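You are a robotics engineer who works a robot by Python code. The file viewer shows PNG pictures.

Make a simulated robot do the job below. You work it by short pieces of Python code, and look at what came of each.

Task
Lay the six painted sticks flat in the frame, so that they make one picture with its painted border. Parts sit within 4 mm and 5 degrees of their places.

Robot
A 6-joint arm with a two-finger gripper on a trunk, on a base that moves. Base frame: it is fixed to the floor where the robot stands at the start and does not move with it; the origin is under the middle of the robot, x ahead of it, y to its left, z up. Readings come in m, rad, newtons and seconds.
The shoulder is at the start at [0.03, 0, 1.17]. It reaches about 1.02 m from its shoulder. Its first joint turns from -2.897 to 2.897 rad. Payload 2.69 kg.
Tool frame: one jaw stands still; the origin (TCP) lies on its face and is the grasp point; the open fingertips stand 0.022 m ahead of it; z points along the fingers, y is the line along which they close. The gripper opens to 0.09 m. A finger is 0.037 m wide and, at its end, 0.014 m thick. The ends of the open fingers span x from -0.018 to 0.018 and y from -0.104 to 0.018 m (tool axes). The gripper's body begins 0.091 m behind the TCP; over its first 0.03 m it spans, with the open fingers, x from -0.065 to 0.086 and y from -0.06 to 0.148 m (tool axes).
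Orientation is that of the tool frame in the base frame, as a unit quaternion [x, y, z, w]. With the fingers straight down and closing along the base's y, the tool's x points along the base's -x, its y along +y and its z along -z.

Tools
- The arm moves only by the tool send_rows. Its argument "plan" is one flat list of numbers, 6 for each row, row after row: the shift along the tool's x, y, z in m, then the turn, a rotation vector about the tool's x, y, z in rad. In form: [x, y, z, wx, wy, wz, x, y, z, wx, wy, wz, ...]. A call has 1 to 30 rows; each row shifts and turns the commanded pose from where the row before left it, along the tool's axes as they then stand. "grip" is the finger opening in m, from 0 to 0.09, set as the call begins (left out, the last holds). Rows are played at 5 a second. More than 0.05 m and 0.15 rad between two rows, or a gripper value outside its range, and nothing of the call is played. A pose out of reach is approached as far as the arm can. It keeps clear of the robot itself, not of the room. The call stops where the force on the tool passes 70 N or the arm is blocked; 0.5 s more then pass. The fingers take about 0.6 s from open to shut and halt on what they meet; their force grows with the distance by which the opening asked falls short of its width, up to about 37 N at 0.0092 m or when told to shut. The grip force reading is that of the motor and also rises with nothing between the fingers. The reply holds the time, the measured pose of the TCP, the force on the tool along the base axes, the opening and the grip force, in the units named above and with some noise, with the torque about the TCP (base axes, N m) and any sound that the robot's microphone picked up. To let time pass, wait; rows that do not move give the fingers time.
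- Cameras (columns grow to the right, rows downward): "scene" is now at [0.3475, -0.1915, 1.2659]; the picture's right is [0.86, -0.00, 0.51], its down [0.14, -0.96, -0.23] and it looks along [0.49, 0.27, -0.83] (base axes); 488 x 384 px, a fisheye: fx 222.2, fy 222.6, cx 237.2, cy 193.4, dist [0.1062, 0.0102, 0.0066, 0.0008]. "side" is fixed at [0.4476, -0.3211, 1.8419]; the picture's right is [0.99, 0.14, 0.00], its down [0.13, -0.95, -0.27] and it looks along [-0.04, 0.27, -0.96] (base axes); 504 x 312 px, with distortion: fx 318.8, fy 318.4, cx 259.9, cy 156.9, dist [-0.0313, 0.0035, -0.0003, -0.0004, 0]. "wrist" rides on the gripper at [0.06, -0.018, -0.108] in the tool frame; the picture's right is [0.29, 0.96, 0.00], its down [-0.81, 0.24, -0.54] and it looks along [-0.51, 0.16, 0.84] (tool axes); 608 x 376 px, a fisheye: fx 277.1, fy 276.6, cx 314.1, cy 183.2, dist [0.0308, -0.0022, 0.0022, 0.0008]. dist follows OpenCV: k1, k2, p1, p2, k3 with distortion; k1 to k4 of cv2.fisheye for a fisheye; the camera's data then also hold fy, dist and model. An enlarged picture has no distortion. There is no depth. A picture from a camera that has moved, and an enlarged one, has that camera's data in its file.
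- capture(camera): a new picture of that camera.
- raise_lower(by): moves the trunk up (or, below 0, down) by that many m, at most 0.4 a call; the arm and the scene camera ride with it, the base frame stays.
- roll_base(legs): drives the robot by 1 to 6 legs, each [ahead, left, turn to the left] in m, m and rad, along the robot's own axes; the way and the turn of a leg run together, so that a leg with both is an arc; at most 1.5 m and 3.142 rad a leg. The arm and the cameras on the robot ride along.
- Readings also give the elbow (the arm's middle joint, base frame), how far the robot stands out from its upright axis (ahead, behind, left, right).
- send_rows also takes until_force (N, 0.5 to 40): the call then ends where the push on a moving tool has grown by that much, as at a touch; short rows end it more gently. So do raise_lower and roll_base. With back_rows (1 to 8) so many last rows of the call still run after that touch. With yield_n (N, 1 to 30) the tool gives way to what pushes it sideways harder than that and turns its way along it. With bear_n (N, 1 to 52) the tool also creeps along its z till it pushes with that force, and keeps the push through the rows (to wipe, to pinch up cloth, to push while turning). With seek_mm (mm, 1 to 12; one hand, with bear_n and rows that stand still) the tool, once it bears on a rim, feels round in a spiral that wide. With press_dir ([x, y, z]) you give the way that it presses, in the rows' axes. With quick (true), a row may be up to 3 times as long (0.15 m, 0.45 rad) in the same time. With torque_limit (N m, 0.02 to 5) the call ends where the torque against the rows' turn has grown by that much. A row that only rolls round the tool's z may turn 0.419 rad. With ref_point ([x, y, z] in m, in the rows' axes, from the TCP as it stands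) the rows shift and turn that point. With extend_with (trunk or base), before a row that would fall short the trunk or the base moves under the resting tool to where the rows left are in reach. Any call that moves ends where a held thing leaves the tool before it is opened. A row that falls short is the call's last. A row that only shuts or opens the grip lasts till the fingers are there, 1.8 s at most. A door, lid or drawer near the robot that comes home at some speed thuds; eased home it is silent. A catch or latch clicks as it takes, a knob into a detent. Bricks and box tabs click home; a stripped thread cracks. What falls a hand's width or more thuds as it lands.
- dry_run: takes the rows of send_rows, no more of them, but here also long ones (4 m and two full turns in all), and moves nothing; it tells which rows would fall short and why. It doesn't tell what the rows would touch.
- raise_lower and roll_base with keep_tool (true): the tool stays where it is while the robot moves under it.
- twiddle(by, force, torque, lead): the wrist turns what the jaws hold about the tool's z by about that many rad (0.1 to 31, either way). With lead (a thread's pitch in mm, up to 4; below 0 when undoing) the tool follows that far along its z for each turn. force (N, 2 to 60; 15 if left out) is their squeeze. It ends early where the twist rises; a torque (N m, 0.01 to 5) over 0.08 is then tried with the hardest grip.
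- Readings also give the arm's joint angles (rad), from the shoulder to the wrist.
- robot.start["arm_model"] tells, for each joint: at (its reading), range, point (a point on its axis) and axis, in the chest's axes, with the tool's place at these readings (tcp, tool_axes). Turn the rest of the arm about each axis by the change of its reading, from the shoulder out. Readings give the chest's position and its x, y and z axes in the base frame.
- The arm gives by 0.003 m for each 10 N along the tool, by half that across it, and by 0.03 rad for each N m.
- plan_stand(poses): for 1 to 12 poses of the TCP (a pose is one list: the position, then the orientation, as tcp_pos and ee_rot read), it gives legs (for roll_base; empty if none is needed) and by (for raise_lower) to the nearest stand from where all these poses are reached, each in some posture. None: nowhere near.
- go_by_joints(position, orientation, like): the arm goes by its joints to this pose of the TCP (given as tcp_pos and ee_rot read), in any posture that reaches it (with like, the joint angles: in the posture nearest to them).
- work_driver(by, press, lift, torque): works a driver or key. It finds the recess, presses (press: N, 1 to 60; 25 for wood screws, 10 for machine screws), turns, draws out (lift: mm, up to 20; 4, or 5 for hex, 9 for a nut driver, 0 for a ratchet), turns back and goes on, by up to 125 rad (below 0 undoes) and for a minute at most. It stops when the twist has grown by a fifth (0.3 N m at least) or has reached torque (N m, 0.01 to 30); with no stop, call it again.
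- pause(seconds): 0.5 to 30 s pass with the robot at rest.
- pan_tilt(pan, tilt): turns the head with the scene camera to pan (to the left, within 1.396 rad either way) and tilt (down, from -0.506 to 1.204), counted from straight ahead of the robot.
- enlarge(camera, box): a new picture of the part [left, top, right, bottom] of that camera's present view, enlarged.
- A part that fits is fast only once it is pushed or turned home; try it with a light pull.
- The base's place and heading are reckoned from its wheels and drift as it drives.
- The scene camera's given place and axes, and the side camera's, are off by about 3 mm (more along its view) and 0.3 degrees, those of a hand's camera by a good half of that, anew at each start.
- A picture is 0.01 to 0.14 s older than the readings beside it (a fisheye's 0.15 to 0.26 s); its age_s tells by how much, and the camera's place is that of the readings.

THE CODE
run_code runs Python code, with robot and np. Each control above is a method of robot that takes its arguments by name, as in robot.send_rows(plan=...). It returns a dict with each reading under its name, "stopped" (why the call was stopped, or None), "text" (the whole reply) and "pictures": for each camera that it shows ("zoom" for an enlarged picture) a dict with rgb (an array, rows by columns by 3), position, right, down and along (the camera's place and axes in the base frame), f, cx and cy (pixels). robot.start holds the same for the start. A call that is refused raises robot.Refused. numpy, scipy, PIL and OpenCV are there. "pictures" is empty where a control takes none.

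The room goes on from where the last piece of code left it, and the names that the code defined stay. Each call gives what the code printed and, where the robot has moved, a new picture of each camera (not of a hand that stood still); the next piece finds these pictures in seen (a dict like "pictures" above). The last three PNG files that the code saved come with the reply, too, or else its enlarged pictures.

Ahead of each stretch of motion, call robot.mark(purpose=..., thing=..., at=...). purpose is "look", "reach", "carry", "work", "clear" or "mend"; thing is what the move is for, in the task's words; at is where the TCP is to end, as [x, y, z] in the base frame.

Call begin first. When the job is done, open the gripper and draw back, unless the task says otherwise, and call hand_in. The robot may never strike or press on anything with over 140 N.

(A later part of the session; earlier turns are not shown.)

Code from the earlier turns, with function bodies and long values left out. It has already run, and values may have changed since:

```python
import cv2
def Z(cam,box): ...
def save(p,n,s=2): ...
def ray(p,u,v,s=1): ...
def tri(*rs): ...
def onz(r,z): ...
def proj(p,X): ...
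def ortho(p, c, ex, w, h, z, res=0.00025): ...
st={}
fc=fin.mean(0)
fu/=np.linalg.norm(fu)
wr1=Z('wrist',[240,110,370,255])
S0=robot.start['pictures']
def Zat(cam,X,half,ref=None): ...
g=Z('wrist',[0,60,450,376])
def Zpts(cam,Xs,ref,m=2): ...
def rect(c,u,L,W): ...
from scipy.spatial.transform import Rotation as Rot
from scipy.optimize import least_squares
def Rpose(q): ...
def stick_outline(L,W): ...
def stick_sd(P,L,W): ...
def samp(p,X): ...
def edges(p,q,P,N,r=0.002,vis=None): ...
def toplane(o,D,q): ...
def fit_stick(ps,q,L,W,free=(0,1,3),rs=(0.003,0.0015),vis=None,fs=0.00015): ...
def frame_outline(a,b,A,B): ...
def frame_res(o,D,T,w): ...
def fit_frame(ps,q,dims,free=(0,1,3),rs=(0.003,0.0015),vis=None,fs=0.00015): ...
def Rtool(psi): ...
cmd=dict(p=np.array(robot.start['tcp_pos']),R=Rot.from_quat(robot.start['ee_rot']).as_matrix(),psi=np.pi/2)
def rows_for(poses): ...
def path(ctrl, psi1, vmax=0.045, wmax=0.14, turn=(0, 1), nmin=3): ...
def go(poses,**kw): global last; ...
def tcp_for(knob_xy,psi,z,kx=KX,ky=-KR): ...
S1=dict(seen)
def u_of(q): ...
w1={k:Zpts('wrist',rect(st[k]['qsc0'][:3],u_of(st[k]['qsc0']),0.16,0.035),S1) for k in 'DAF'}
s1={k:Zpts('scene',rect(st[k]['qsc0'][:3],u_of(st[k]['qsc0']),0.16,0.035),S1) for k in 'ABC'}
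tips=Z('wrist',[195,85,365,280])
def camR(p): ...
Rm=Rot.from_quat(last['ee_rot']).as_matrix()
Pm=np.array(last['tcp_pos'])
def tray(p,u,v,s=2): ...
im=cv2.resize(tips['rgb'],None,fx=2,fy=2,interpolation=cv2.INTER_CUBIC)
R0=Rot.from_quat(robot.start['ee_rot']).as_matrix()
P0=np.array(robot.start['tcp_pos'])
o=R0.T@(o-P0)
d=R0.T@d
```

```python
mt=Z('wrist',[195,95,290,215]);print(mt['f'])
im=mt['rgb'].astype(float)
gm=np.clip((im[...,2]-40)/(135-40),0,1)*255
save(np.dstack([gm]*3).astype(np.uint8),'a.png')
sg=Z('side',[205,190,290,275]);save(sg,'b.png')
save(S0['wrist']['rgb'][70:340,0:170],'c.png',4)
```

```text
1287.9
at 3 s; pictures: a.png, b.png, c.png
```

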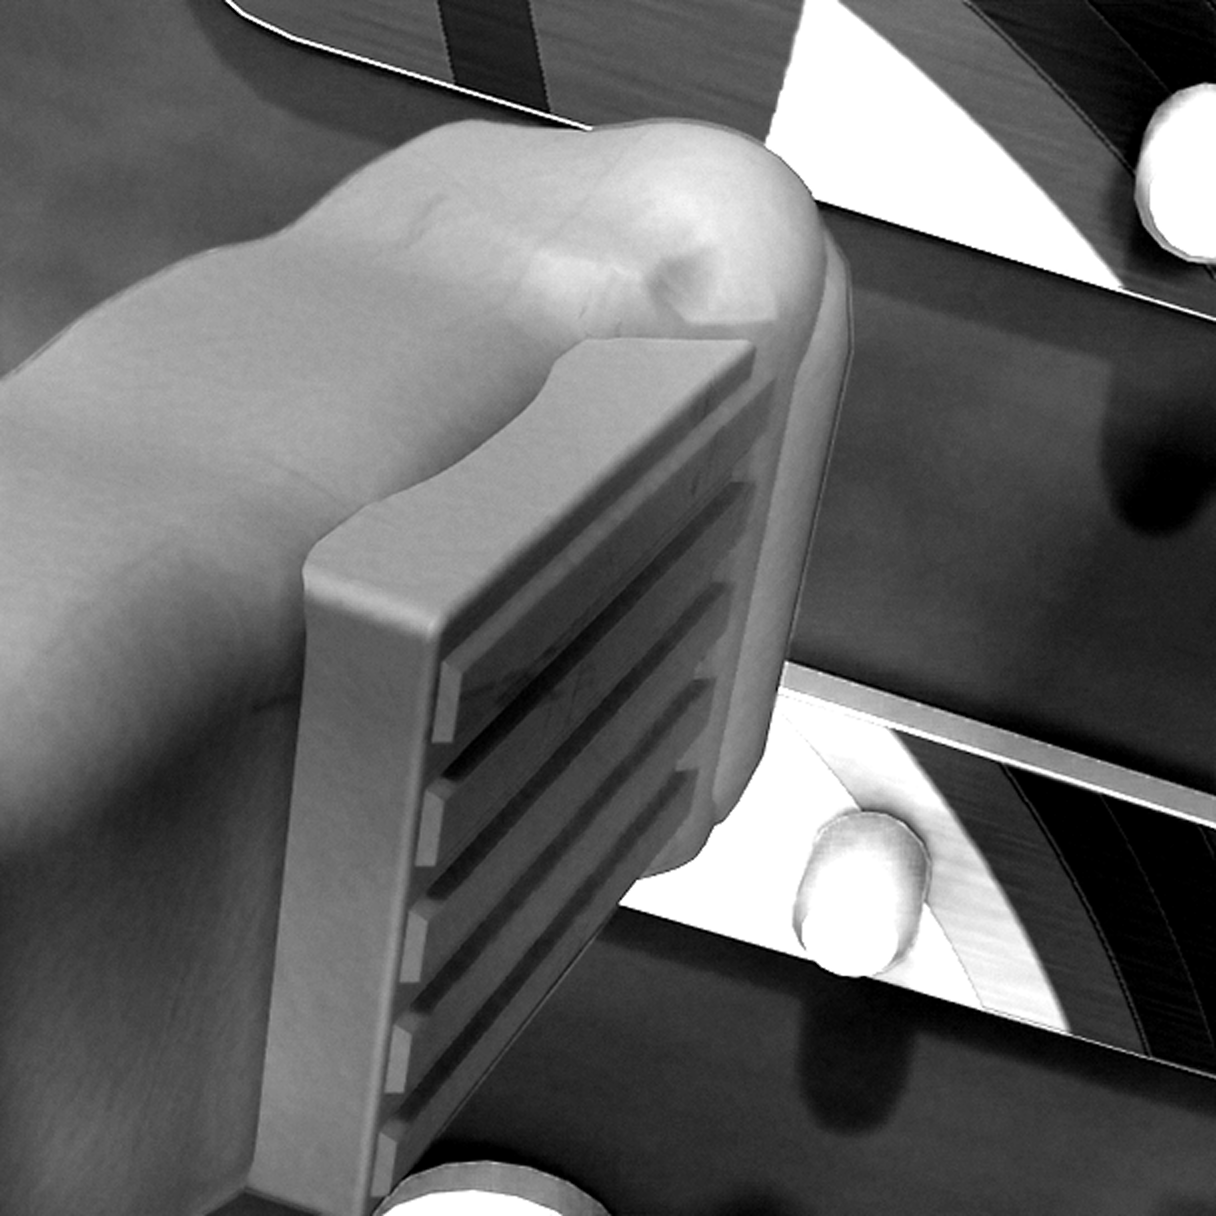

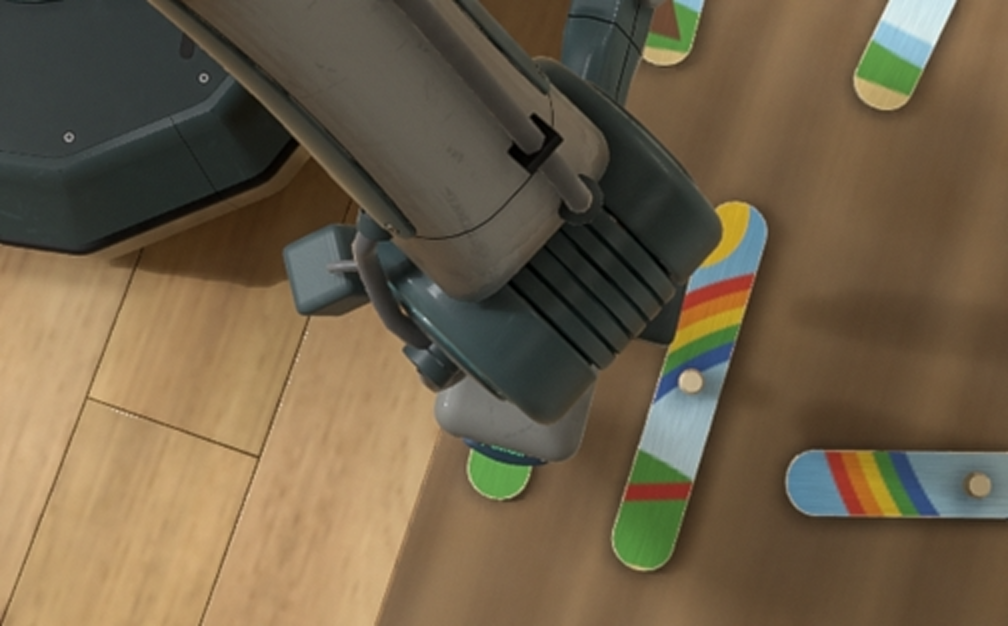

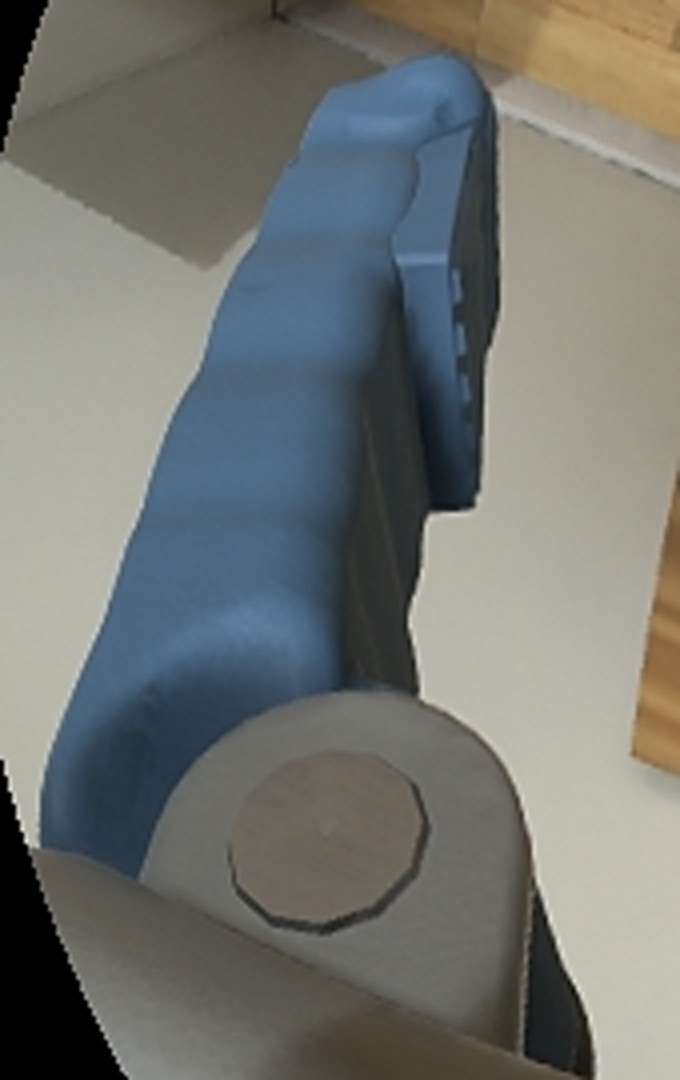

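```python
HE=[]  # hand-eye samples
def he_add(rd,S):
    Rm=Rot.from_quat(rd['ee_rot']).as_matrix()
    HE.append((Rm.T@(S['wrist']['position']-rd['tcp_pos']),Rm.T@camR(S['wrist'])))
he_add(robot.start,S0);he_add(last,S1)
def tool_from(p):
    t=np.mean([h[0] for h in HE],0);Rc=Rot.from_matrix([h[1] for h in HE]).mean().as_matrix()
    R=Rot.from_matrix(camR(p)).as_matrix()@Rc.T
    return p['position']-R@t,R
def sync(p):
    P,R=tool_from(p);psi=np.arctan2(R[1,1],R[0,1])
    psi+=2*np.pi*np.round((cmd['psi']-psi)/(2*np.pi))
    cmd.update(p=P,R=R,psi=psi);return P,R
PL,PW=0.1492,0.0244
v,n,e,_=fit_stick([w1['D']],st['D']['qsc0'][:4],PL,PW,free=(0,1,2,3),rs=(0.008,0.004,0.002));print(v,n,e)
st['D']['qw']=v
print(sync(S1['wrist']))
Pg=tcp_for(v[:2],v[3],v[2]+0.022,ky=-0.0078);print(Pg)
r=go(path([Pg+[0,0,0.03],Pg+[0,0,0.02],Pg+[0,0,0.006]],v[3],vmax=0.02))
```

```text
[ 0.4198 -0.2842  0.8713  1.4376  0.      0.      0.1492  0.0244] 127 0.10778753731669963
(array([ 0.4271, -0.2751,  0.9474]), array([[-0.9931,  0.1175, -0.0011],
       [ 0.1175,  0.9931,  0.0042],
       [ 0.0016,  0.004 , -1.    ]]))
[ 0.4248 -0.277   0.8933]
rows 5 stopped None tcp [ 0.4257 -0.277   0.898 ] err mm [ 0.9408 -0.0398 -1.3405] rot err deg [-0.1219 -0.1067  0.0664] F [0.0, 0.3, -0.3] T [0.0, -0.01, 0.01] gap 0.0255 0.2
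at 4 s; pictures: scene, wrist, side
```

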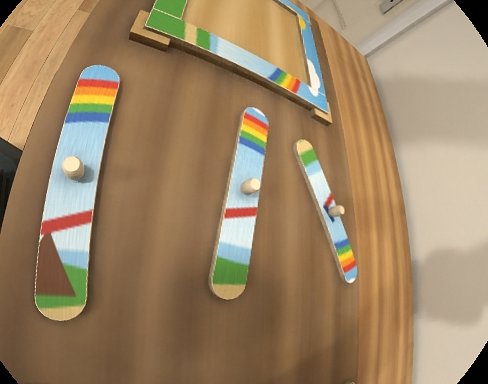

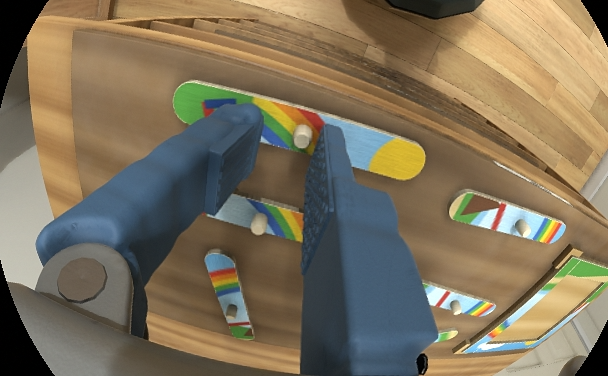

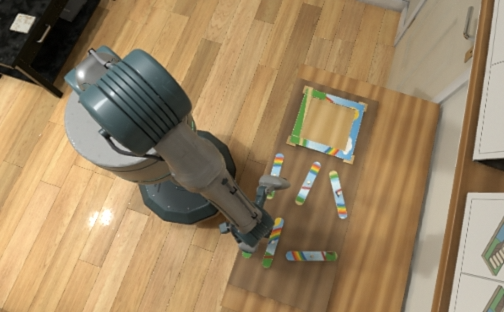

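```python
S2=dict(seen);he_add(last,S2)
for h in HE:print(h[0],h[1].T.ravel())
def finger_mask_vis(polys):
    m=np.zeros((376,608),np.uint8)
    for po in polys: cv2.fillPoly(m,[np.array(po,np.int32)],1)
    base=S0['wrist']
    def vis(p,X):
        pp=dict(base);pp.update({k:p[k] for k in('position','right','down','along')})
        uv=np.round(proj(pp,X)).astype(int)
        return m[np.clip(uv[...,1],0,375),np.clip(uv[...,0],0,607)]==0
    return vis
FIX=[(323,123),(343,125),(356,180),(393,190),(402,235),(442,340),(442,376),(299,376),(301,200),(308,160)]
MOV26=[(222,101),(256,101),(266,115),(257,175),(214,214),(150,290),(150,376),(0,376),(30,235),(120,165),(190,125)]
vis26=finger_mask_vis([FIX,MOV26])
def in_tool(v,p):
    P,R=tool_from(p);Rs=R.T@Rpose(v[:6]);return R.T@(v[:3]-P),Rs
w2=Zpts('wrist',rect(v[:3],u_of(v),0.155,0.03),S2)
for free in((0,1,2,3),(0,1,2,3,4,5)):
    v2,n,e,_=fit_stick([w2],v[:4],PL,PW,free=free,rs=(0.004,0.002),vis=vis26);print(v2,np.degrees(v2[3:6]),n,e,in_tool(v2,w2)[0]*1000)
print(tool_from(w2),tool_from(S2['wrist'])[0])
save(w2,'a.png')
```

```text
[ 0.0591 -0.0174 -0.1093] [ 0.2907  0.9568 -0.0011 -0.8084  0.245  -0.5353 -0.512   0.1565  0.8446]
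[ 0.0598 -0.0179 -0.1093] [ 0.2875  0.9578 -0.0009 -0.8084  0.2422 -0.5365 -0.5136  0.1551  0.844 ]
[ 0.0591 -0.0179 -0.1086] [ 0.2868  0.9581 -0.0004 -0.8092  0.2421 -0.5353 -0.5127  0.1538  0.8447]
[ 0.4205 -0.2843  0.8672  1.4382  0.      0.      0.1492  0.0244] [82.4035  0.      0.    ] 110 0.10884557209101323 [ 4.492  -7.5849 30.3134]
[ 0.4205 -0.2841  0.8672  1.4366 -0.0138  0.0049  0.1492  0.0244] [82.309  -0.7912  0.2806] 111 0.08272885867002464 [ 4.4881 -7.3778 30.3327]
(array([ 0.4259, -0.2773,  0.8975]), array([[-0.9911,  0.1333,  0.0015],
       [ 0.1333,  0.9911, -0.0027],
       [-0.0018, -0.0024, -1.    ]])) [ 0.4259 -0.2773  0.8975]
at 4 s; pictures: a.png
```

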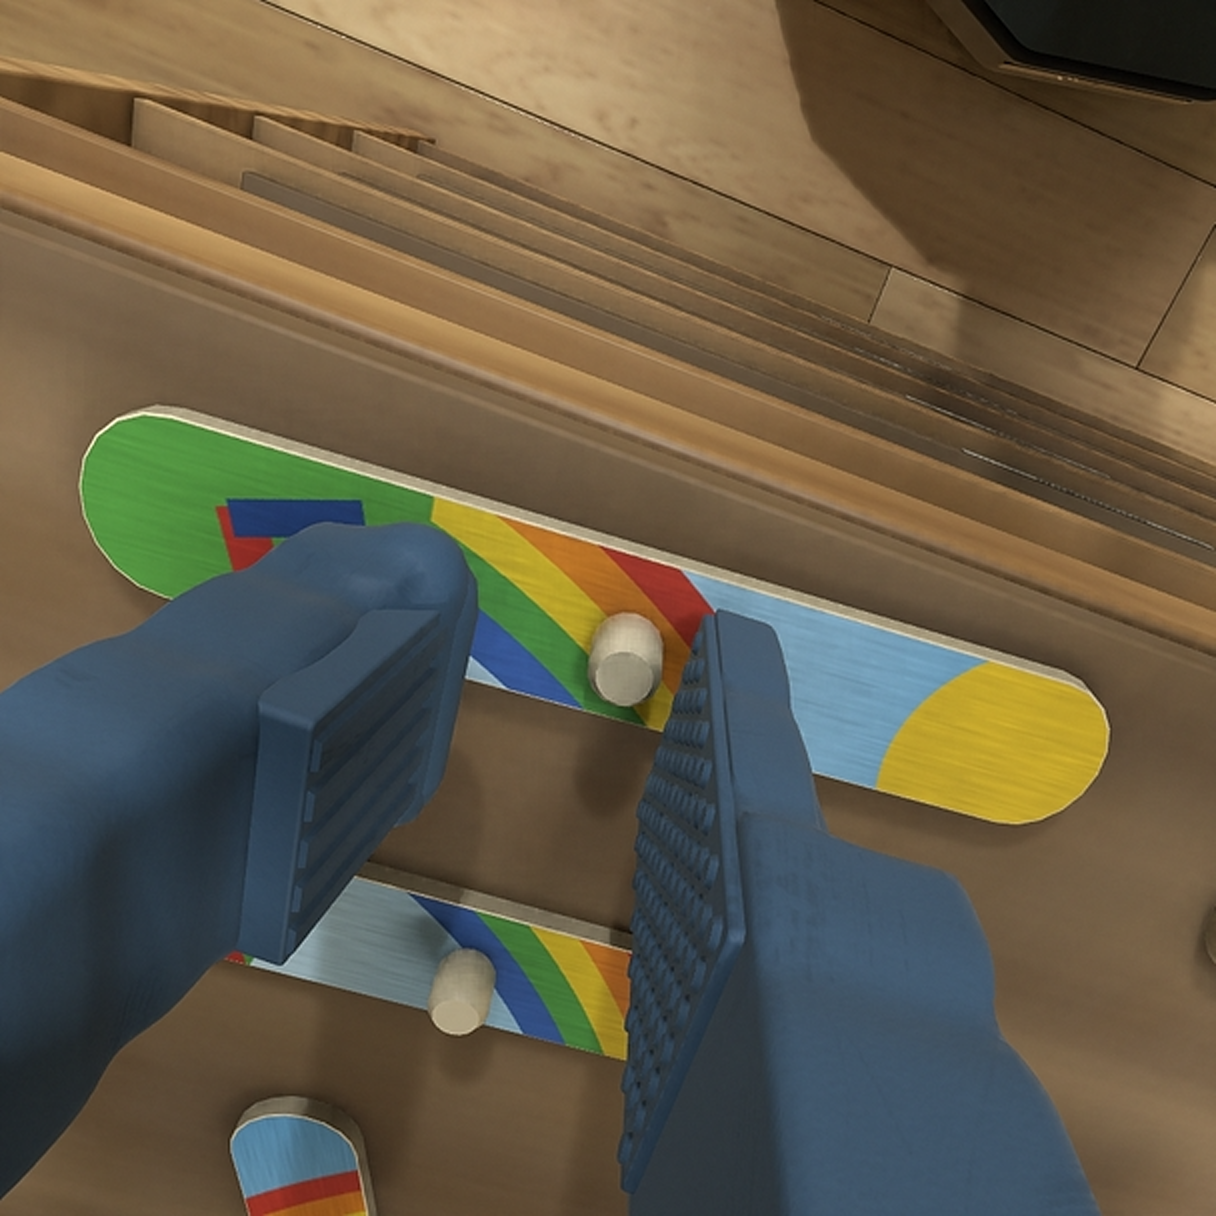

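```python
AM=robot.start['arm_model']
def fk(qs):
    P=np.array(AM['tcp']);R=np.array(AM['tool_axes']).T
    for i in range(6,-1,-1):
        a=np.array(AM['axis'][i])
        if not a.any():continue
        Q=Rot.from_rotvec(a/np.linalg.norm(a)*(qs[i]-AM['at'][i])).as_matrix();c=np.array(AM['point'][i])
        P=c+Q@(P-c);R=Q@R
    return P,R
print(last['text'])
print(fk(robot.start['joint angles'])[0],fk([0.607,0.578,0.0,2.025,0.007,0.541,-0.497])[0],fk(last['joint angles'])[0])
for i in range(4):
    c=robot.capture(camera='wrist');p=c['pictures']['wrist']
    print({k:v for k,v in c.items() if k not in('pictures','text')},p['position'],p['along'])
w2b=Zpts('wrist',rect(v2[:3],u_of(v2),0.155,0.03),S2)
v3,n,e,_=fit_stick([w2b],v2[:4],PL,PW,free=(0,1,2,3),rs=(0.004,0.002),vis=vis26);print(v3,w2b['position'])
for k in 'EF':
    p=Zpts('wrist',rect(st[k]['qsc0'][:3],u_of(st[k]['qsc0']),0.16,0.035),S2)
    if k=='F':
        for pp in(w1['F'],p): print(k,fit_stick([pp],st[k]['qsc0'][:4],PL,PW,free=(0,1,2,3),rs=(0.008,0.004,0.002),vis=vis26)[:3])
```

```text
clock: 4.1
tcp_pos: [0.4257, -0.277, 0.898]
ee_rot: [0.066, 0.998, -0.001, 0.001]
ft_force: [0.0, 0.3, -0.3]
torque: [0.0, -0.01, 0.01]
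finger_gap: 0.0255
finger_force: 0.2
joint angles: [0.611, 0.677, 0.0, 2.028, 0.0, 0.431, -0.476]
elbow: [0.2641, -0.1635, 1.4602]
joints allow a turn about the tool's z of: [3.491, -2.443]
trunk travel left (down, up): [-0.239, 0.301]
robot x, y, heading: [0.0035, 0.001, 0.0]
stands out: [0.519, 0.27, 0.27, 0.339]
chest position: [0.0025, -0.0019, 1.1703]
chest axes: [[1.0, 0.0, -0.0027], [0.0, 1.0, 0.0016], [0.0027, -0.0016, 1.0]]
head pan, tilt: [-0.534, -0.269]
[ 0.3028 -0.3259  0.0043] [ 0.4234 -0.2719 -0.2193] [ 0.4221 -0.2744 -0.2675]
{'stopped': None, 'taken': ''} [ 0.3646 -0.2867  1.0065] [ 0.5301  0.0831 -0.8439]
{'stopped': None, 'taken': ''} [ 0.3646 -0.2867  1.0065] [ 0.5301  0.0831 -0.8439]
{'stopped': None, 'taken': ''} [ 0.3646 -0.2867  1.0065] [ 0.5301  0.0831 -0.8439]
{'stopped': None, 'taken': ''} [ 0.3646 -0.2867  1.0065] [ 0.5301  0.0831 -0.8439]
[ 0.4205 -0.2843  0.8672  1.4381  0.      0.      0.1492  0.0244] [ 0.3646 -0.2867  1.0065]
F (array([ 0.5995, -0.3267,  0.8722, -3.0161,  0.    ,  0.    ,  0.1492,  0.0244]), 124, np.float64(0.043014042736560024))
F (array([ 0.6007, -0.3268,  0.8675, -3.0152,  0.    ,  0.    ,  0.1492,  0.0244]), 118, np.float64(0.03765914018658608))
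at 4 s; pictures: 058_zoom.png, 059_zoom.png, 060_zoom.png
```

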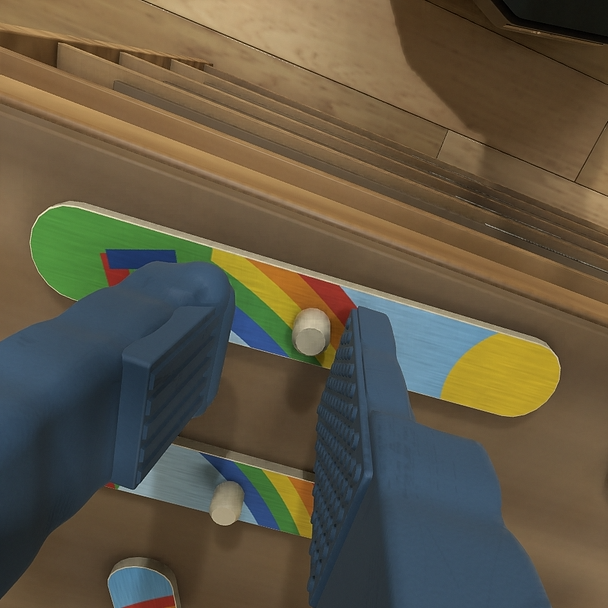

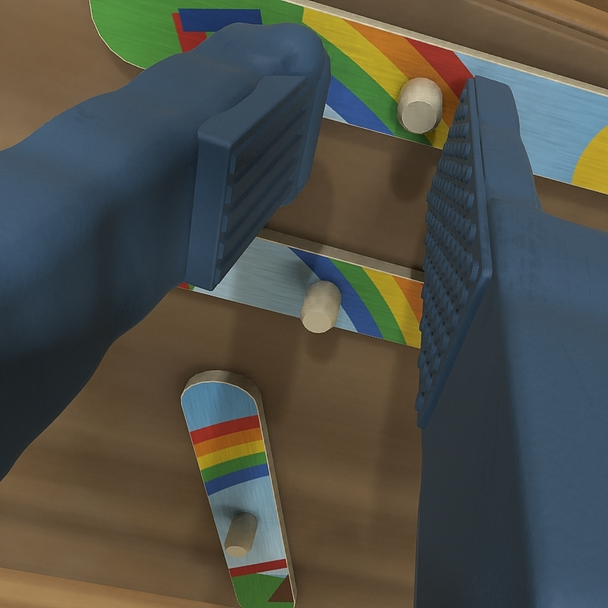

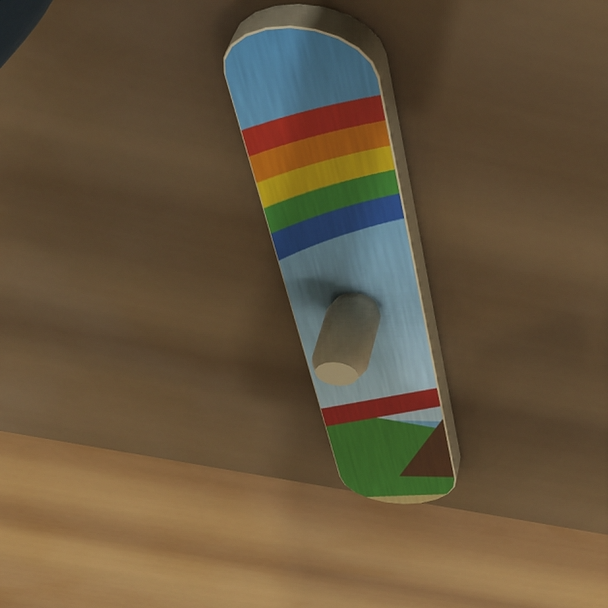

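```python
def raw(rows,**kw):
    global last
    rows=np.array(rows,float).reshape(-1,6)
    r=robot.send_rows(plan=[float(x) for x in rows.ravel()],**kw);last=r
    print('stopped',r['stopped'],'tcp',r['tcp_pos'],'fk',fk(r['joint angles'])[0],'F',r['ft_force'],'T',r['torque'],'gap',r['finger_gap'],r['finger_force'])
    return r
r=raw([[0,0,d,0,0,0] for d in (0.002,0.002,0.0015,0.001,0.001,0.001,0.001,0.001,0.001,0.001)],until_force=2.0)
print(r['text'])
```

```text
stopped stopped in row 10: the force on the tool changed by as much as was asked; the commanded pose now lies on the row's line, as far along as the tool got tcp [0.4256, -0.2773, 0.8881] fk [ 0.422  -0.2743 -0.2789] F [0.0, -0.2, 1.6] T [-0.02, 0.0, 0.02] gap 0.0255 0.0
clock: 6.7
tcp_pos: [0.4256, -0.2773, 0.8881]
ee_rot: [0.066, 0.998, -0.001, 0.001]
ft_force: [0.0, -0.2, 1.6]
torque: [-0.02, 0.0, 0.02]
finger_gap: 0.0255
finger_force: 0.0
joint angles: [0.611, 0.702, 0.0, 2.025, 0.0, 0.41, -0.476]
elbow: [0.2707, -0.1648, 1.4529]
joints allow a turn about the tool's z of: [3.491, -2.443]
trunk travel left (down, up): [-0.239, 0.301]
robot x, y, heading: [0.0035, 0.001, 0.0]
stands out: [0.52, 0.27, 0.27, 0.339]
chest position: [0.0023, -0.002, 1.1703]
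chest axes: [[1.0, 0.0, -0.0026], [0.0, 1.0, 0.0016], [0.0026, -0.0016, 1.0]]
head pan, tilt: [-0.534, -0.269]
stopped in row 10: the force on the tool changed by as much as was asked; the commanded pose now lies on the row's line, as far along as the tool got
at 7 s; pictures: scene, wrist, side
```

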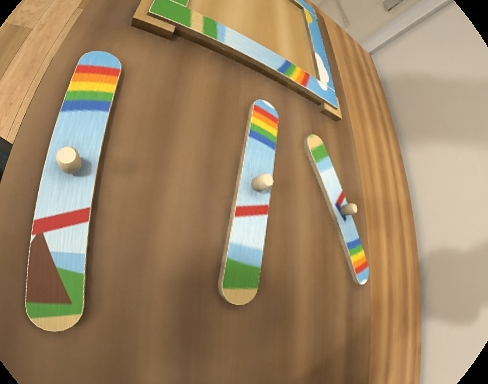

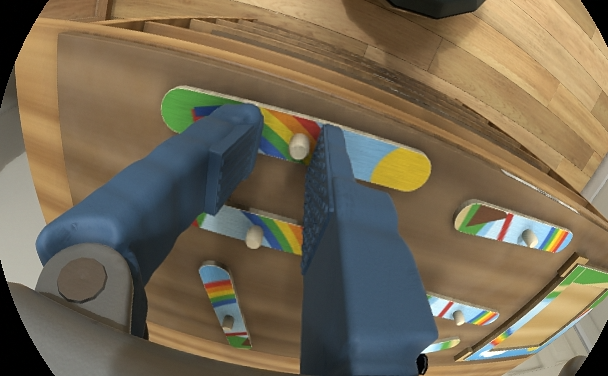

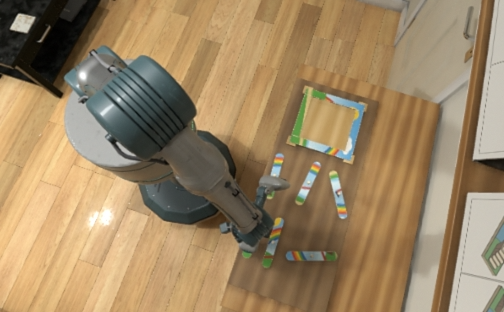

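```python
S3=dict(seen);he_add(last,S3)
w3=Zpts('wrist',rect(v2[:3],u_of(v2),0.155,0.03),S3)
v3,n,e,_=fit_stick([w3],v2[:4],PL,PW,free=(0,1,2,3,4,5),rs=(0.004,0.002),vis=vis26);print(v3,np.degrees(v3[3:6]),n,e,in_tool(v3,w3)[0]*1000)
r=raw([[0,0,-0.0012,0,0,0],[0]*6,[0]*6,[0]*6],grip=0.0)
S4={'wrist':robot.capture(camera='wrist')['pictures']['wrist']};he_add(last,S4)
w4=Zpts('wrist',rect(v2[:3],u_of(v2),0.16,0.03),S4)
save(w3,'a.png');save(w4,'b.png');save(Z('wrist',[255,100,350,200]),'c.png')
```

```text
[ 0.4195 -0.2841  0.8688  1.4308 -0.0033  0.0164  0.1492  0.0244] [81.9769 -0.1896  0.9425] 84 0.09398605946624172 [ 4.3309 -7.7714 18.2977]
stopped None tcp [0.4248, -0.2775, 0.8885] fk [ 0.4226 -0.2747 -0.2776] F [-0.6, 0.4, -0.2] T [-0.03, 0.0, -0.01] gap 0.0003 28.5
at 8 s; pictures: scene, wrist, side, a.png, b.png, c.png
```

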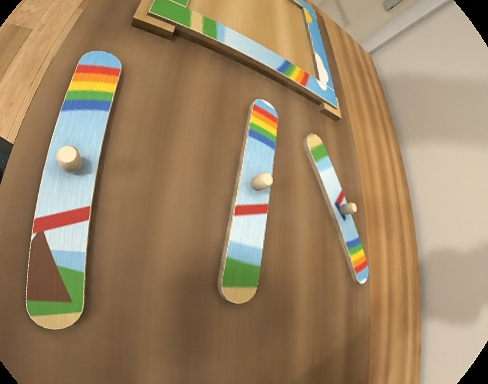

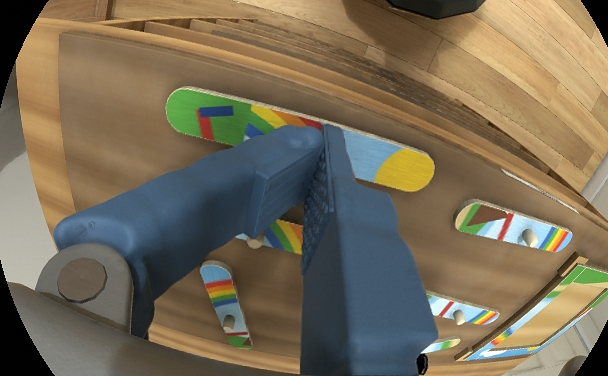

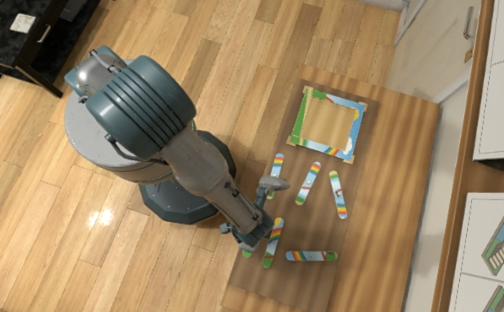

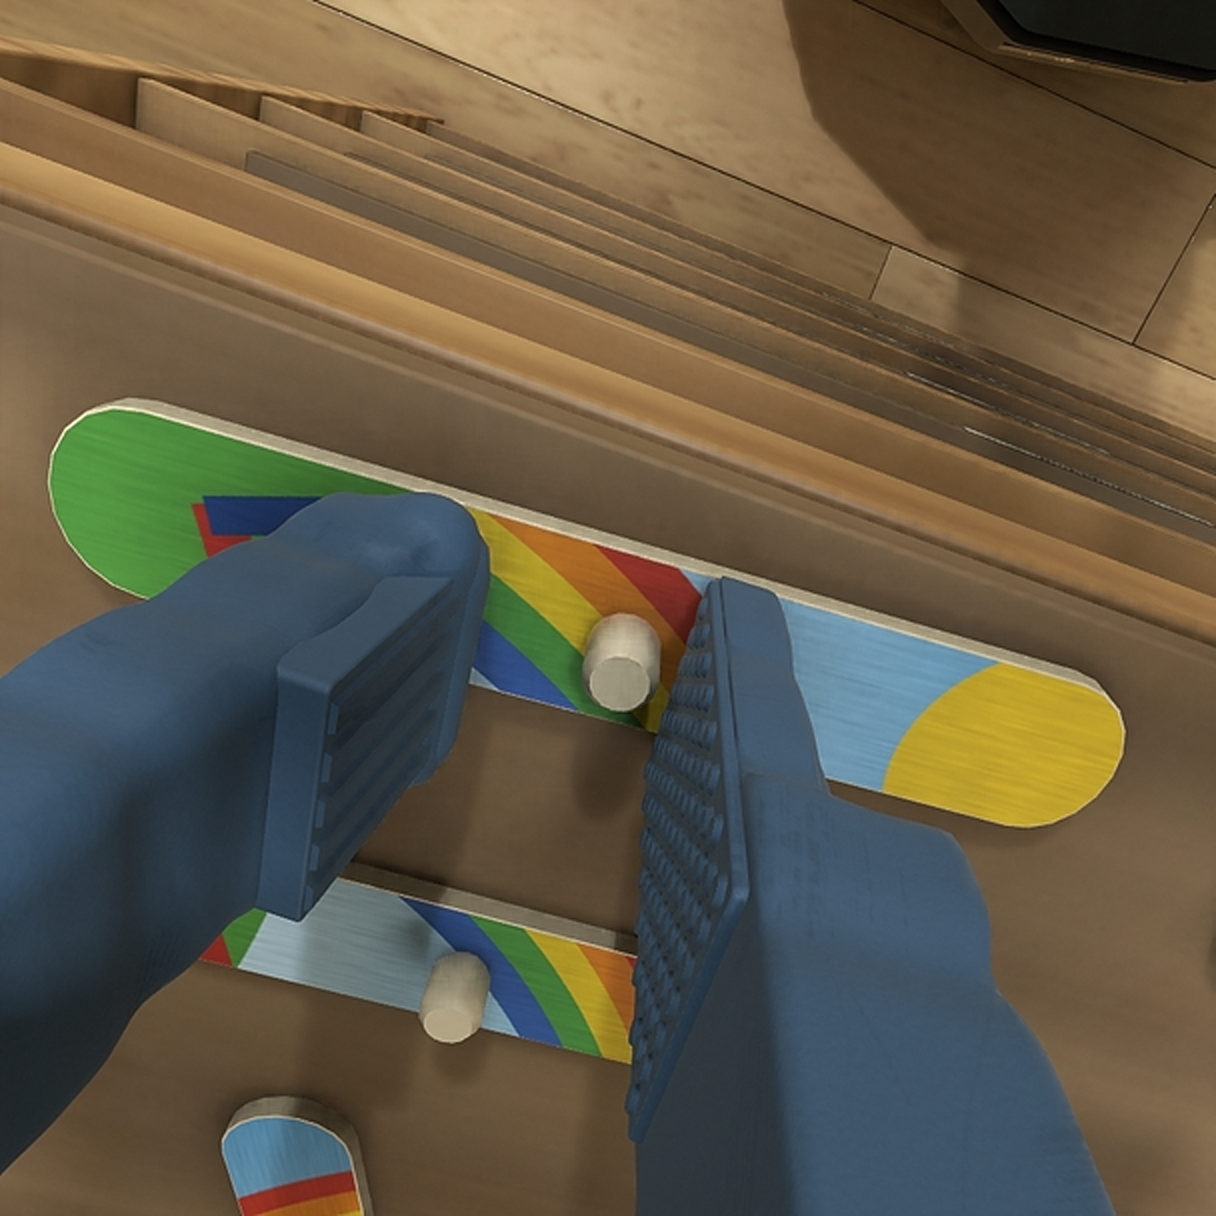

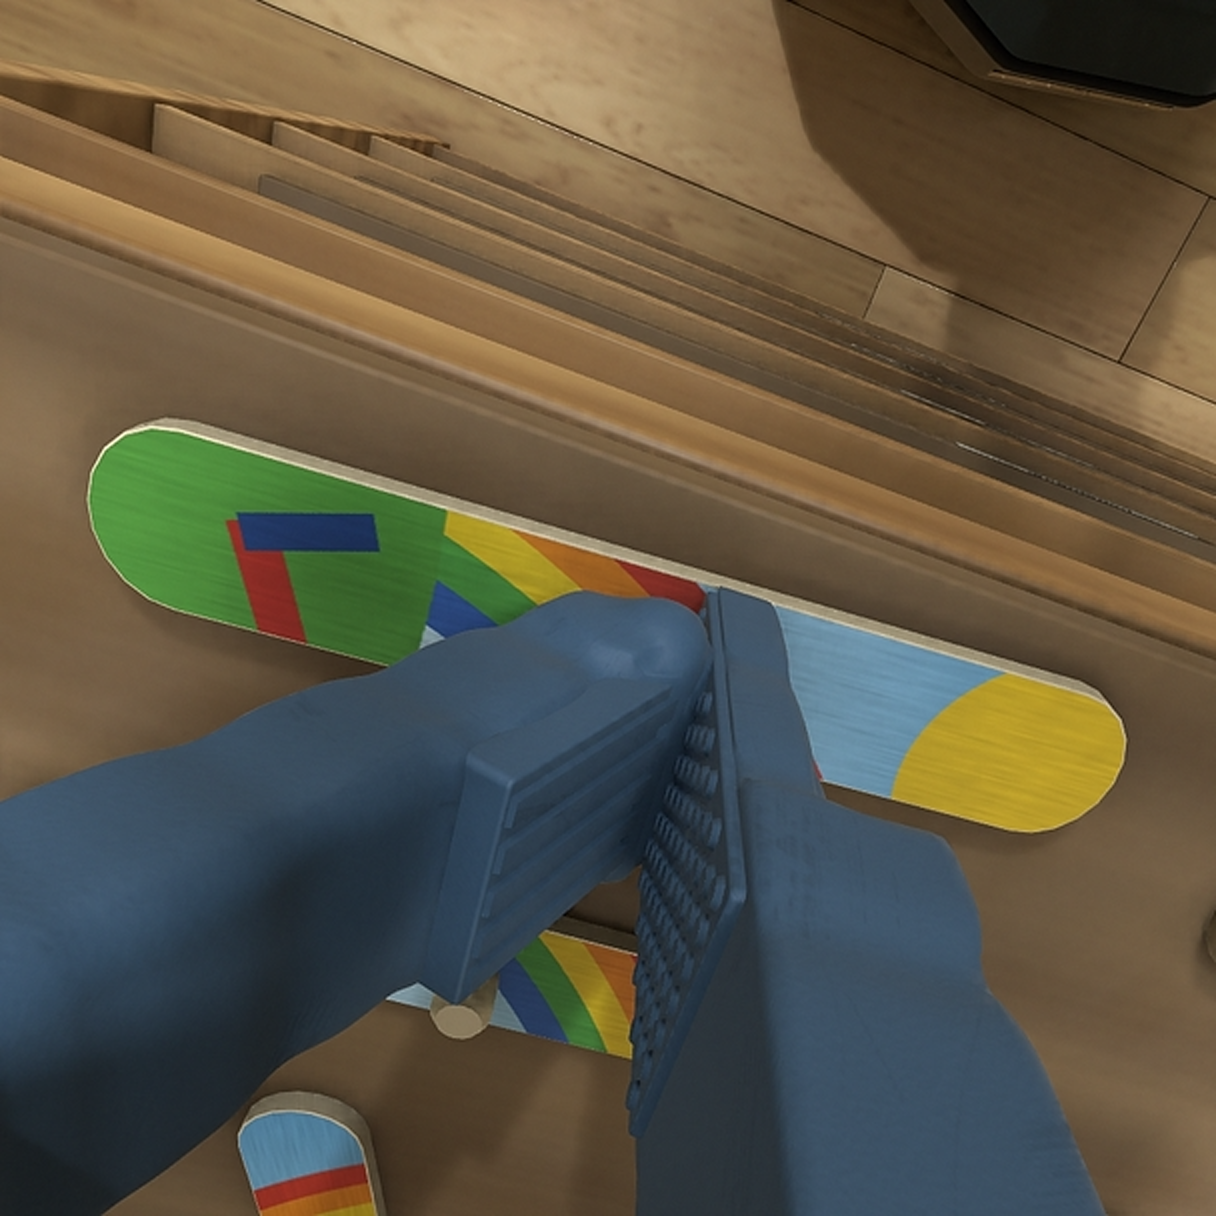

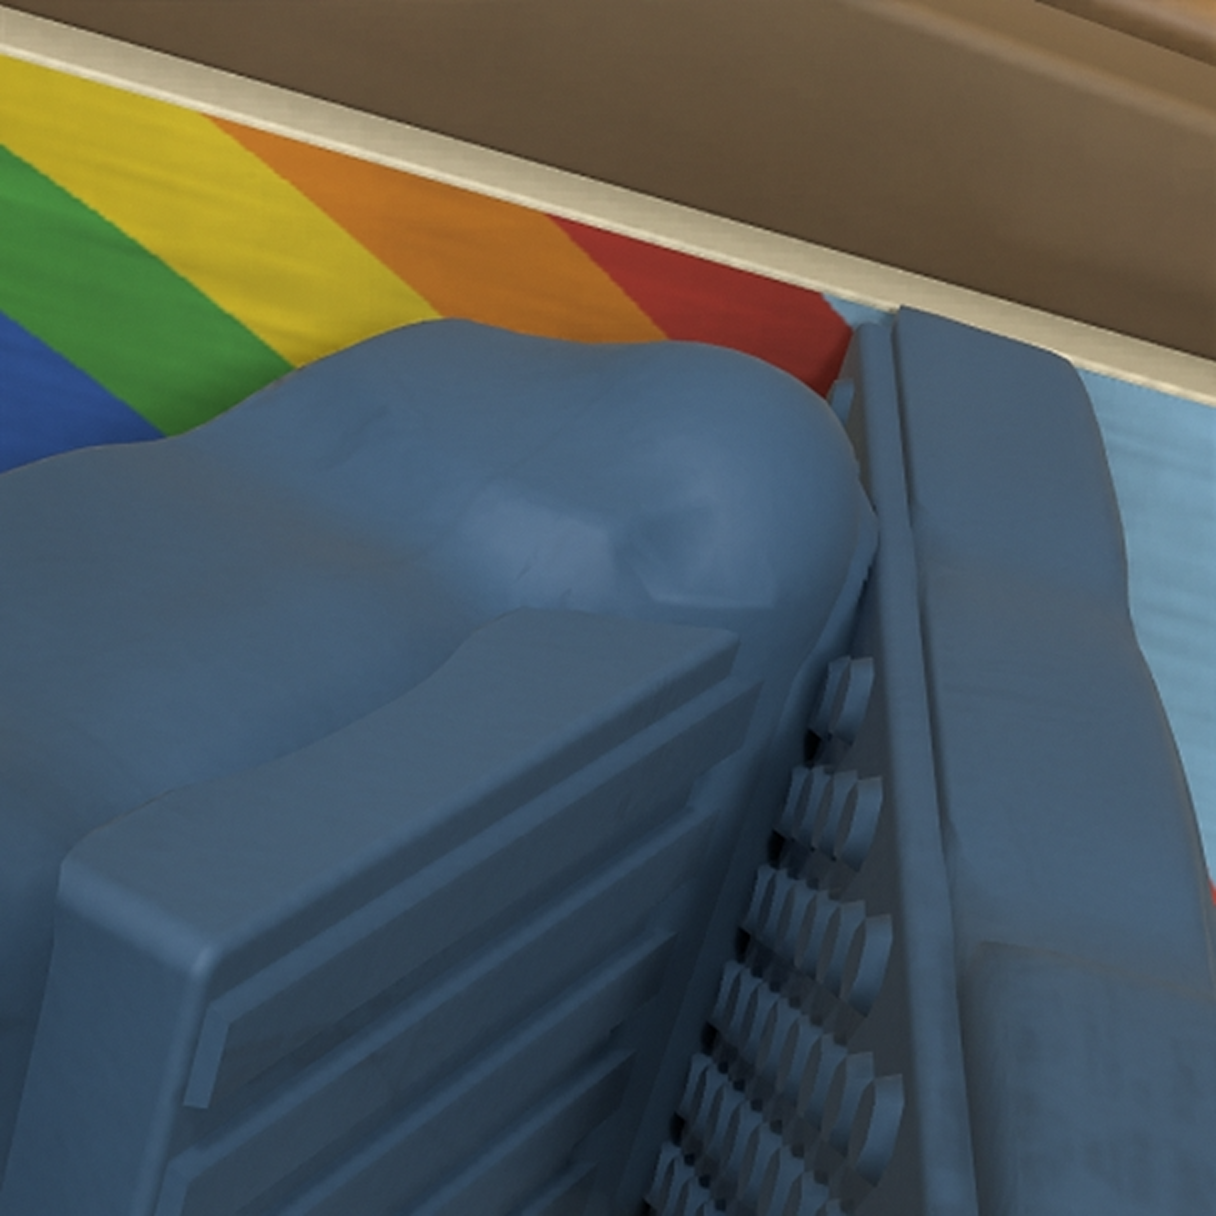

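```python
S4=dict(seen)
def tr(p,u,v,s=2):
    P,R=tool_from(p);o,d=ray(p,u,v,s);return R.T@(o-P),R.T@d
def onx(r,x): o,d=r;return o+d*(x-o[0])/d[0]
def sym(p,a,b):
    f=lambda w:(onx(tr(p,*a),w[0])-onx(tr(p,*b),-w[0]))[1:]
    s=least_squares(f,[0.014]);return 1000*onx(tr(p,*a),s.x[0]),1000*s.fun
print('root open',sym(g,(355,546),(372,623)))
print('root 26',sym(mt,(436,628),(361,1222)),sym(w3,(328,688),(301,920)))
print('root shut',sym(w4,(504,785),(459,1001)))
for p,uv in((mt,(753,343)),(w3,(451,578)),(w4,(671,685))):print('padtip',1000*onx(tr(p,*uv),0.0138))
MOV0=[(280,122),(322,122),(326,140),(305,215),(250,240),(150,300),(150,376),(0,376),(50,225),(150,175),(240,140)]
vis0=finger_mask_vis([FIX,MOV0])
v4,n,e,_=fit_stick([w4],v3[:4],PL,PW,free=(0,1,2,3,4,5),rs=(0.005,0.002),vis=vis0);print(v4,np.degrees(v4[3:6]),n,e,in_tool(v4,w4)[0]*1000)
print('F from start',fit_stick([wr1],st['F']['qsc0'][:4],PL,PW,free=(0,1,2,3),rs=(0.008,0.004,0.002))[:3])
kA=Zat('wrist',[0.463,-0.104,0.875],20,S4);kE=Zat('wrist',[0.602,-0.327,0.875],20,S4);kC=Zat('scene',[0.666,-0.134,0.875],20,S4)
save(kA,'a.png');save(kC,'b.png');print(kC['f'])
```

```text
root open (array([ 13.5422, -75.8028, -34.0439]), array([-0.5325, -0.4145]))
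root 26 (array([ 13.514 , -35.0662, -29.9653]), array([-0.0273, -0.0061])) (array([ 13.5472, -35.2244, -29.7745]), array([-0.2212, -0.0497]))
root shut (array([ 13.1479, -18.8717, -36.8195]), array([-0.6896, -0.0116]))
padtip [ 13.8    -30.0586   0.5762]
padtip [ 13.8    -30.2612   0.662 ]
padtip [13.8    -4.1212 -9.4875]
[ 0.4205 -0.282   0.8691  1.439  -0.0067 -0.0034  0.1492  0.0244] [82.4493 -0.3829 -0.1965] 95 0.07149640054146707 [ 4.2951 -5.7895 19.0539]
F from start (array([ 0.6005, -0.3277,  0.8709, -3.0154,  0.    ,  0.    ,  0.1492,  0.0244]), 125, np.float64(0.0883569531133898))
1820.5
at 8 s; pictures: a.png, b.png
```

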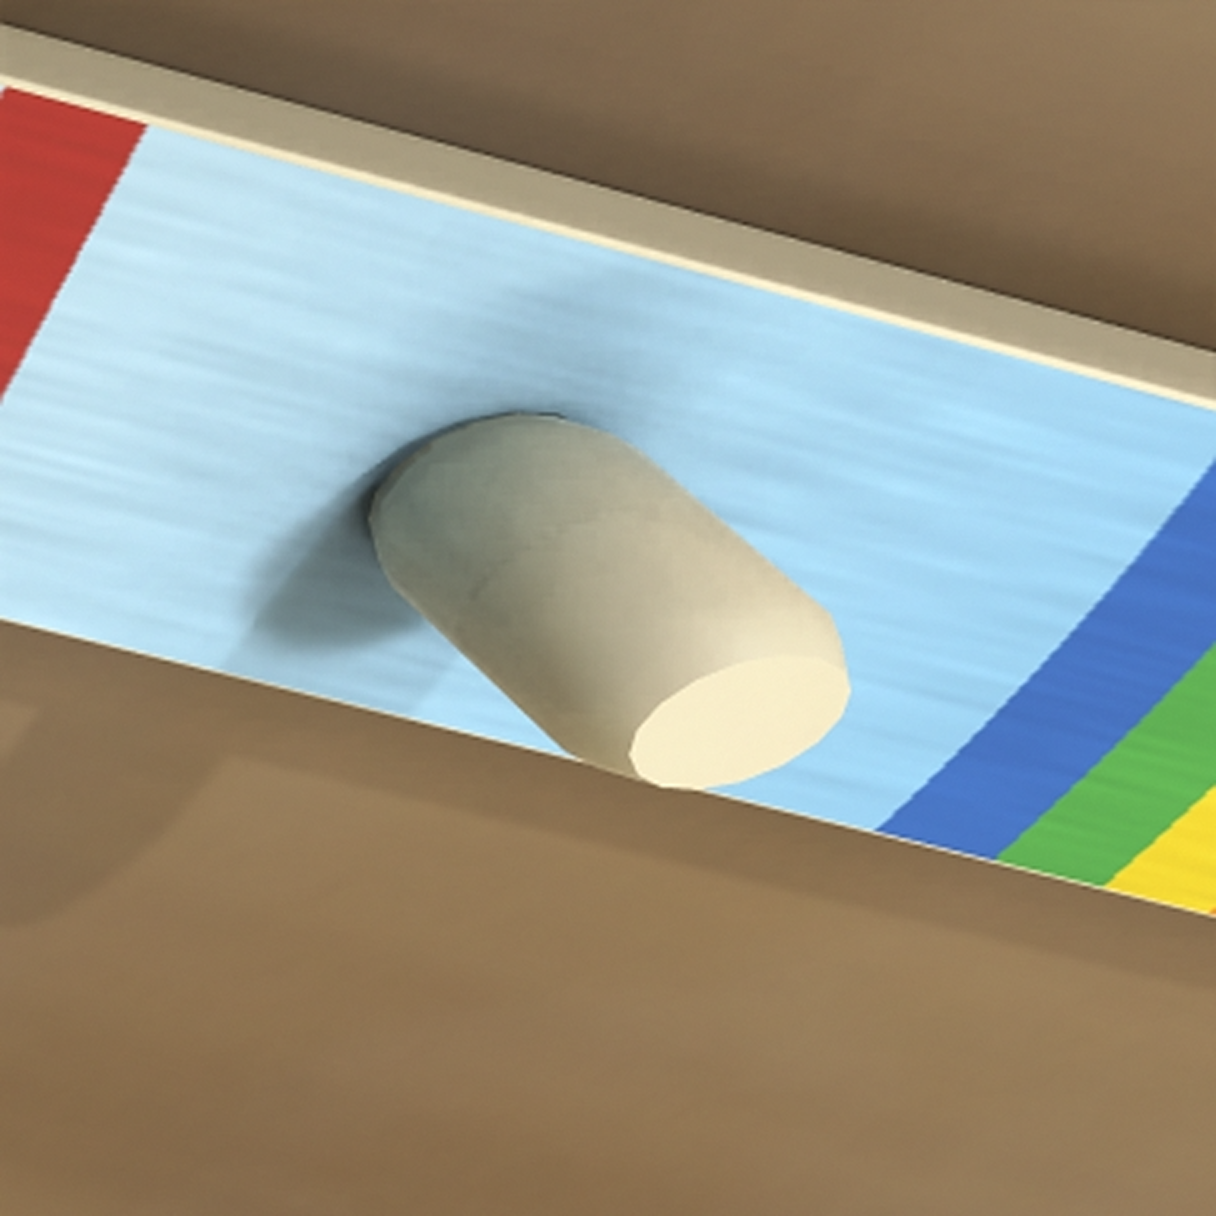

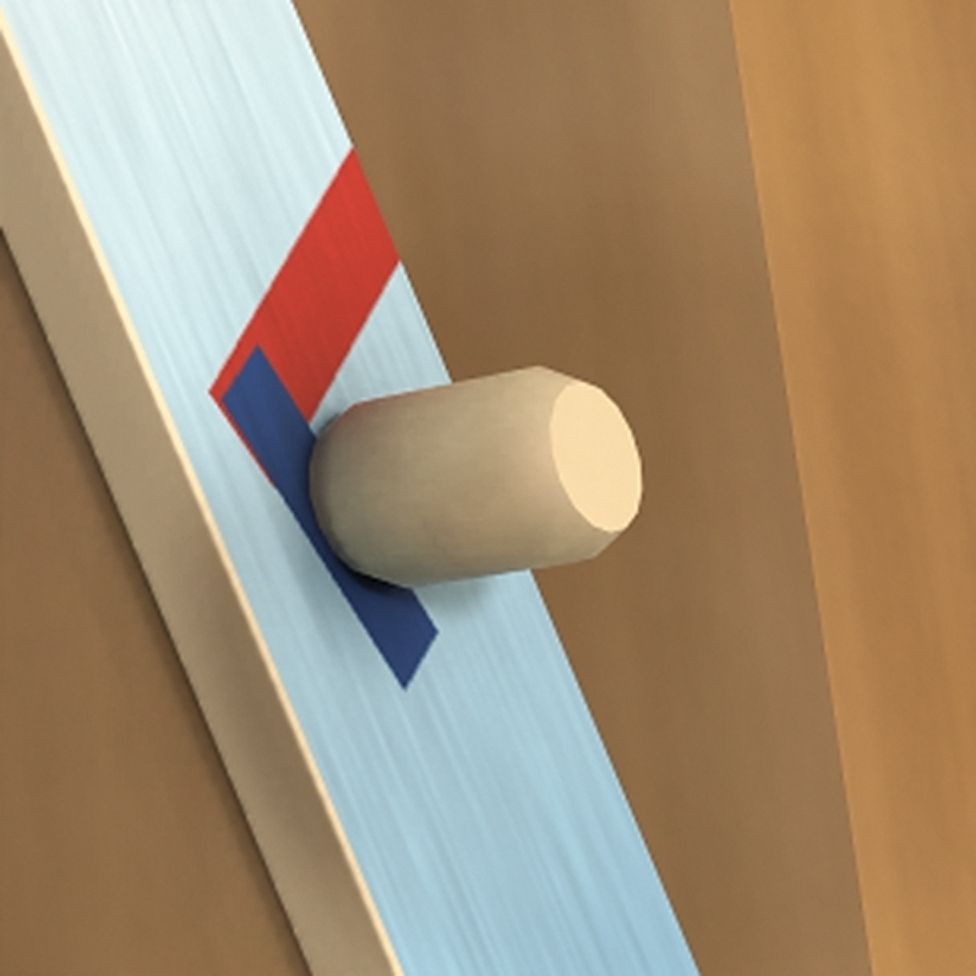

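```python
sC=Zpts('scene',rect(st['C']['qsc0'][:3],u_of(st['C']['qsc0']),0.16,0.035),S4)
vC,n,e,_=fit_stick([sC],st['C']['qsc0'][:4],PL,PW,free=(0,1,3),rs=(0.006,0.003,0.002));print(vC,n,e)
def axis_h(p,c,u,v):
    o,d=ray(p,u,v,2);t=((c[:2]-o[:2])@d[:2])/(d[:2]@d[:2]);X=o+t*d
    return round(1000*(X[2]-c[2]),2),round(1000*np.linalg.norm(X[:2]-c[:2]),2)
for nm,uv in(('top centre',(597,456)),('upper a',(538,366)),('upper b',(594,555)),('lower a',(357,404)),('lower b',(414,588)),('base a',(322,425))):
    print(nm,axis_h(kC,vC[:3],*uv))
print('base front radius',1000*np.linalg.norm(onz(ray(kC,309,480,2),vC[2])[:2]-vC[:2]))
# visual hull of the moving jaw's end from its three swings (26 mm state as reference)
piv=np.array([-0.0499,-0.0871])
tz=Z('wrist',[235,100,340,230])
def jaw_mask(p):
    im=cv2.GaussianBlur(p['rgb'],(3,3),0).astype(float);r,gg,b=im[...,0],im[...,1],im[...,2]
    return (b>r*1.15)&(b>gg)&(b<160)&(gg>0.66*b)
ys=np.arange(-0.06,-0.02,0.0002);zz=np.arange(-0.01,0.03,0.0002)
Y,ZZ=np.meshgrid(ys,zz);out=[]
for x in(0.0135,0.016,0.018):
    lay=[]
    for p,a in((S0['wrist'],-40.5),(mt,0),(tz,17.6)):
        a=np.radians(a);dy=Y-piv[0];dz=ZZ-piv[1]
        P,R=tool_from(p);m=jaw_mask(p).astype(np.uint8)*255;ok=np.full(Y.shape,255,np.uint8)
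        for s in(1,-1):
            X=np.stack([np.full(Y.shape,s*x),piv[0]+dy*np.cos(a)+dz*np.sin(a),piv[1]-dy*np.sin(a)+dz*np.cos(a)],-1)
            uv=proj(p,P+X@R.T).astype(np.float32);ok&=cv2.remap(m,uv[...,0],uv[...,1],cv2.INTER_NEAREST)
        lay.append(ok)
    im=cv2.resize(np.dstack(lay),None,fx=2,fy=2,interpolation=cv2.INTER_NEAREST);im[::50]=128;im[:,::50]=128;out.append(im)
save(np.hstack(out),'a.png',1);save(tz,'b.png')
```

```text
[ 0.6654 -0.1336  0.869  -1.2504  0.      0.      0.1492  0.0244] 120 0.0566754360310515
top centre (np.float64(13.07), np.float64(0.37))
upper a (np.float64(11.43), np.float64(4.5))
upper b (np.float64(11.72), np.float64(5.11))
lower a (np.float64(1.6), np.float64(4.41))
lower b (np.float64(2.14), np.float64(5.39))
base a (np.float64(-0.62), np.float64(3.69))
base front radius 3.518219019652375
at 8 s; pictures: a.png, b.png
```

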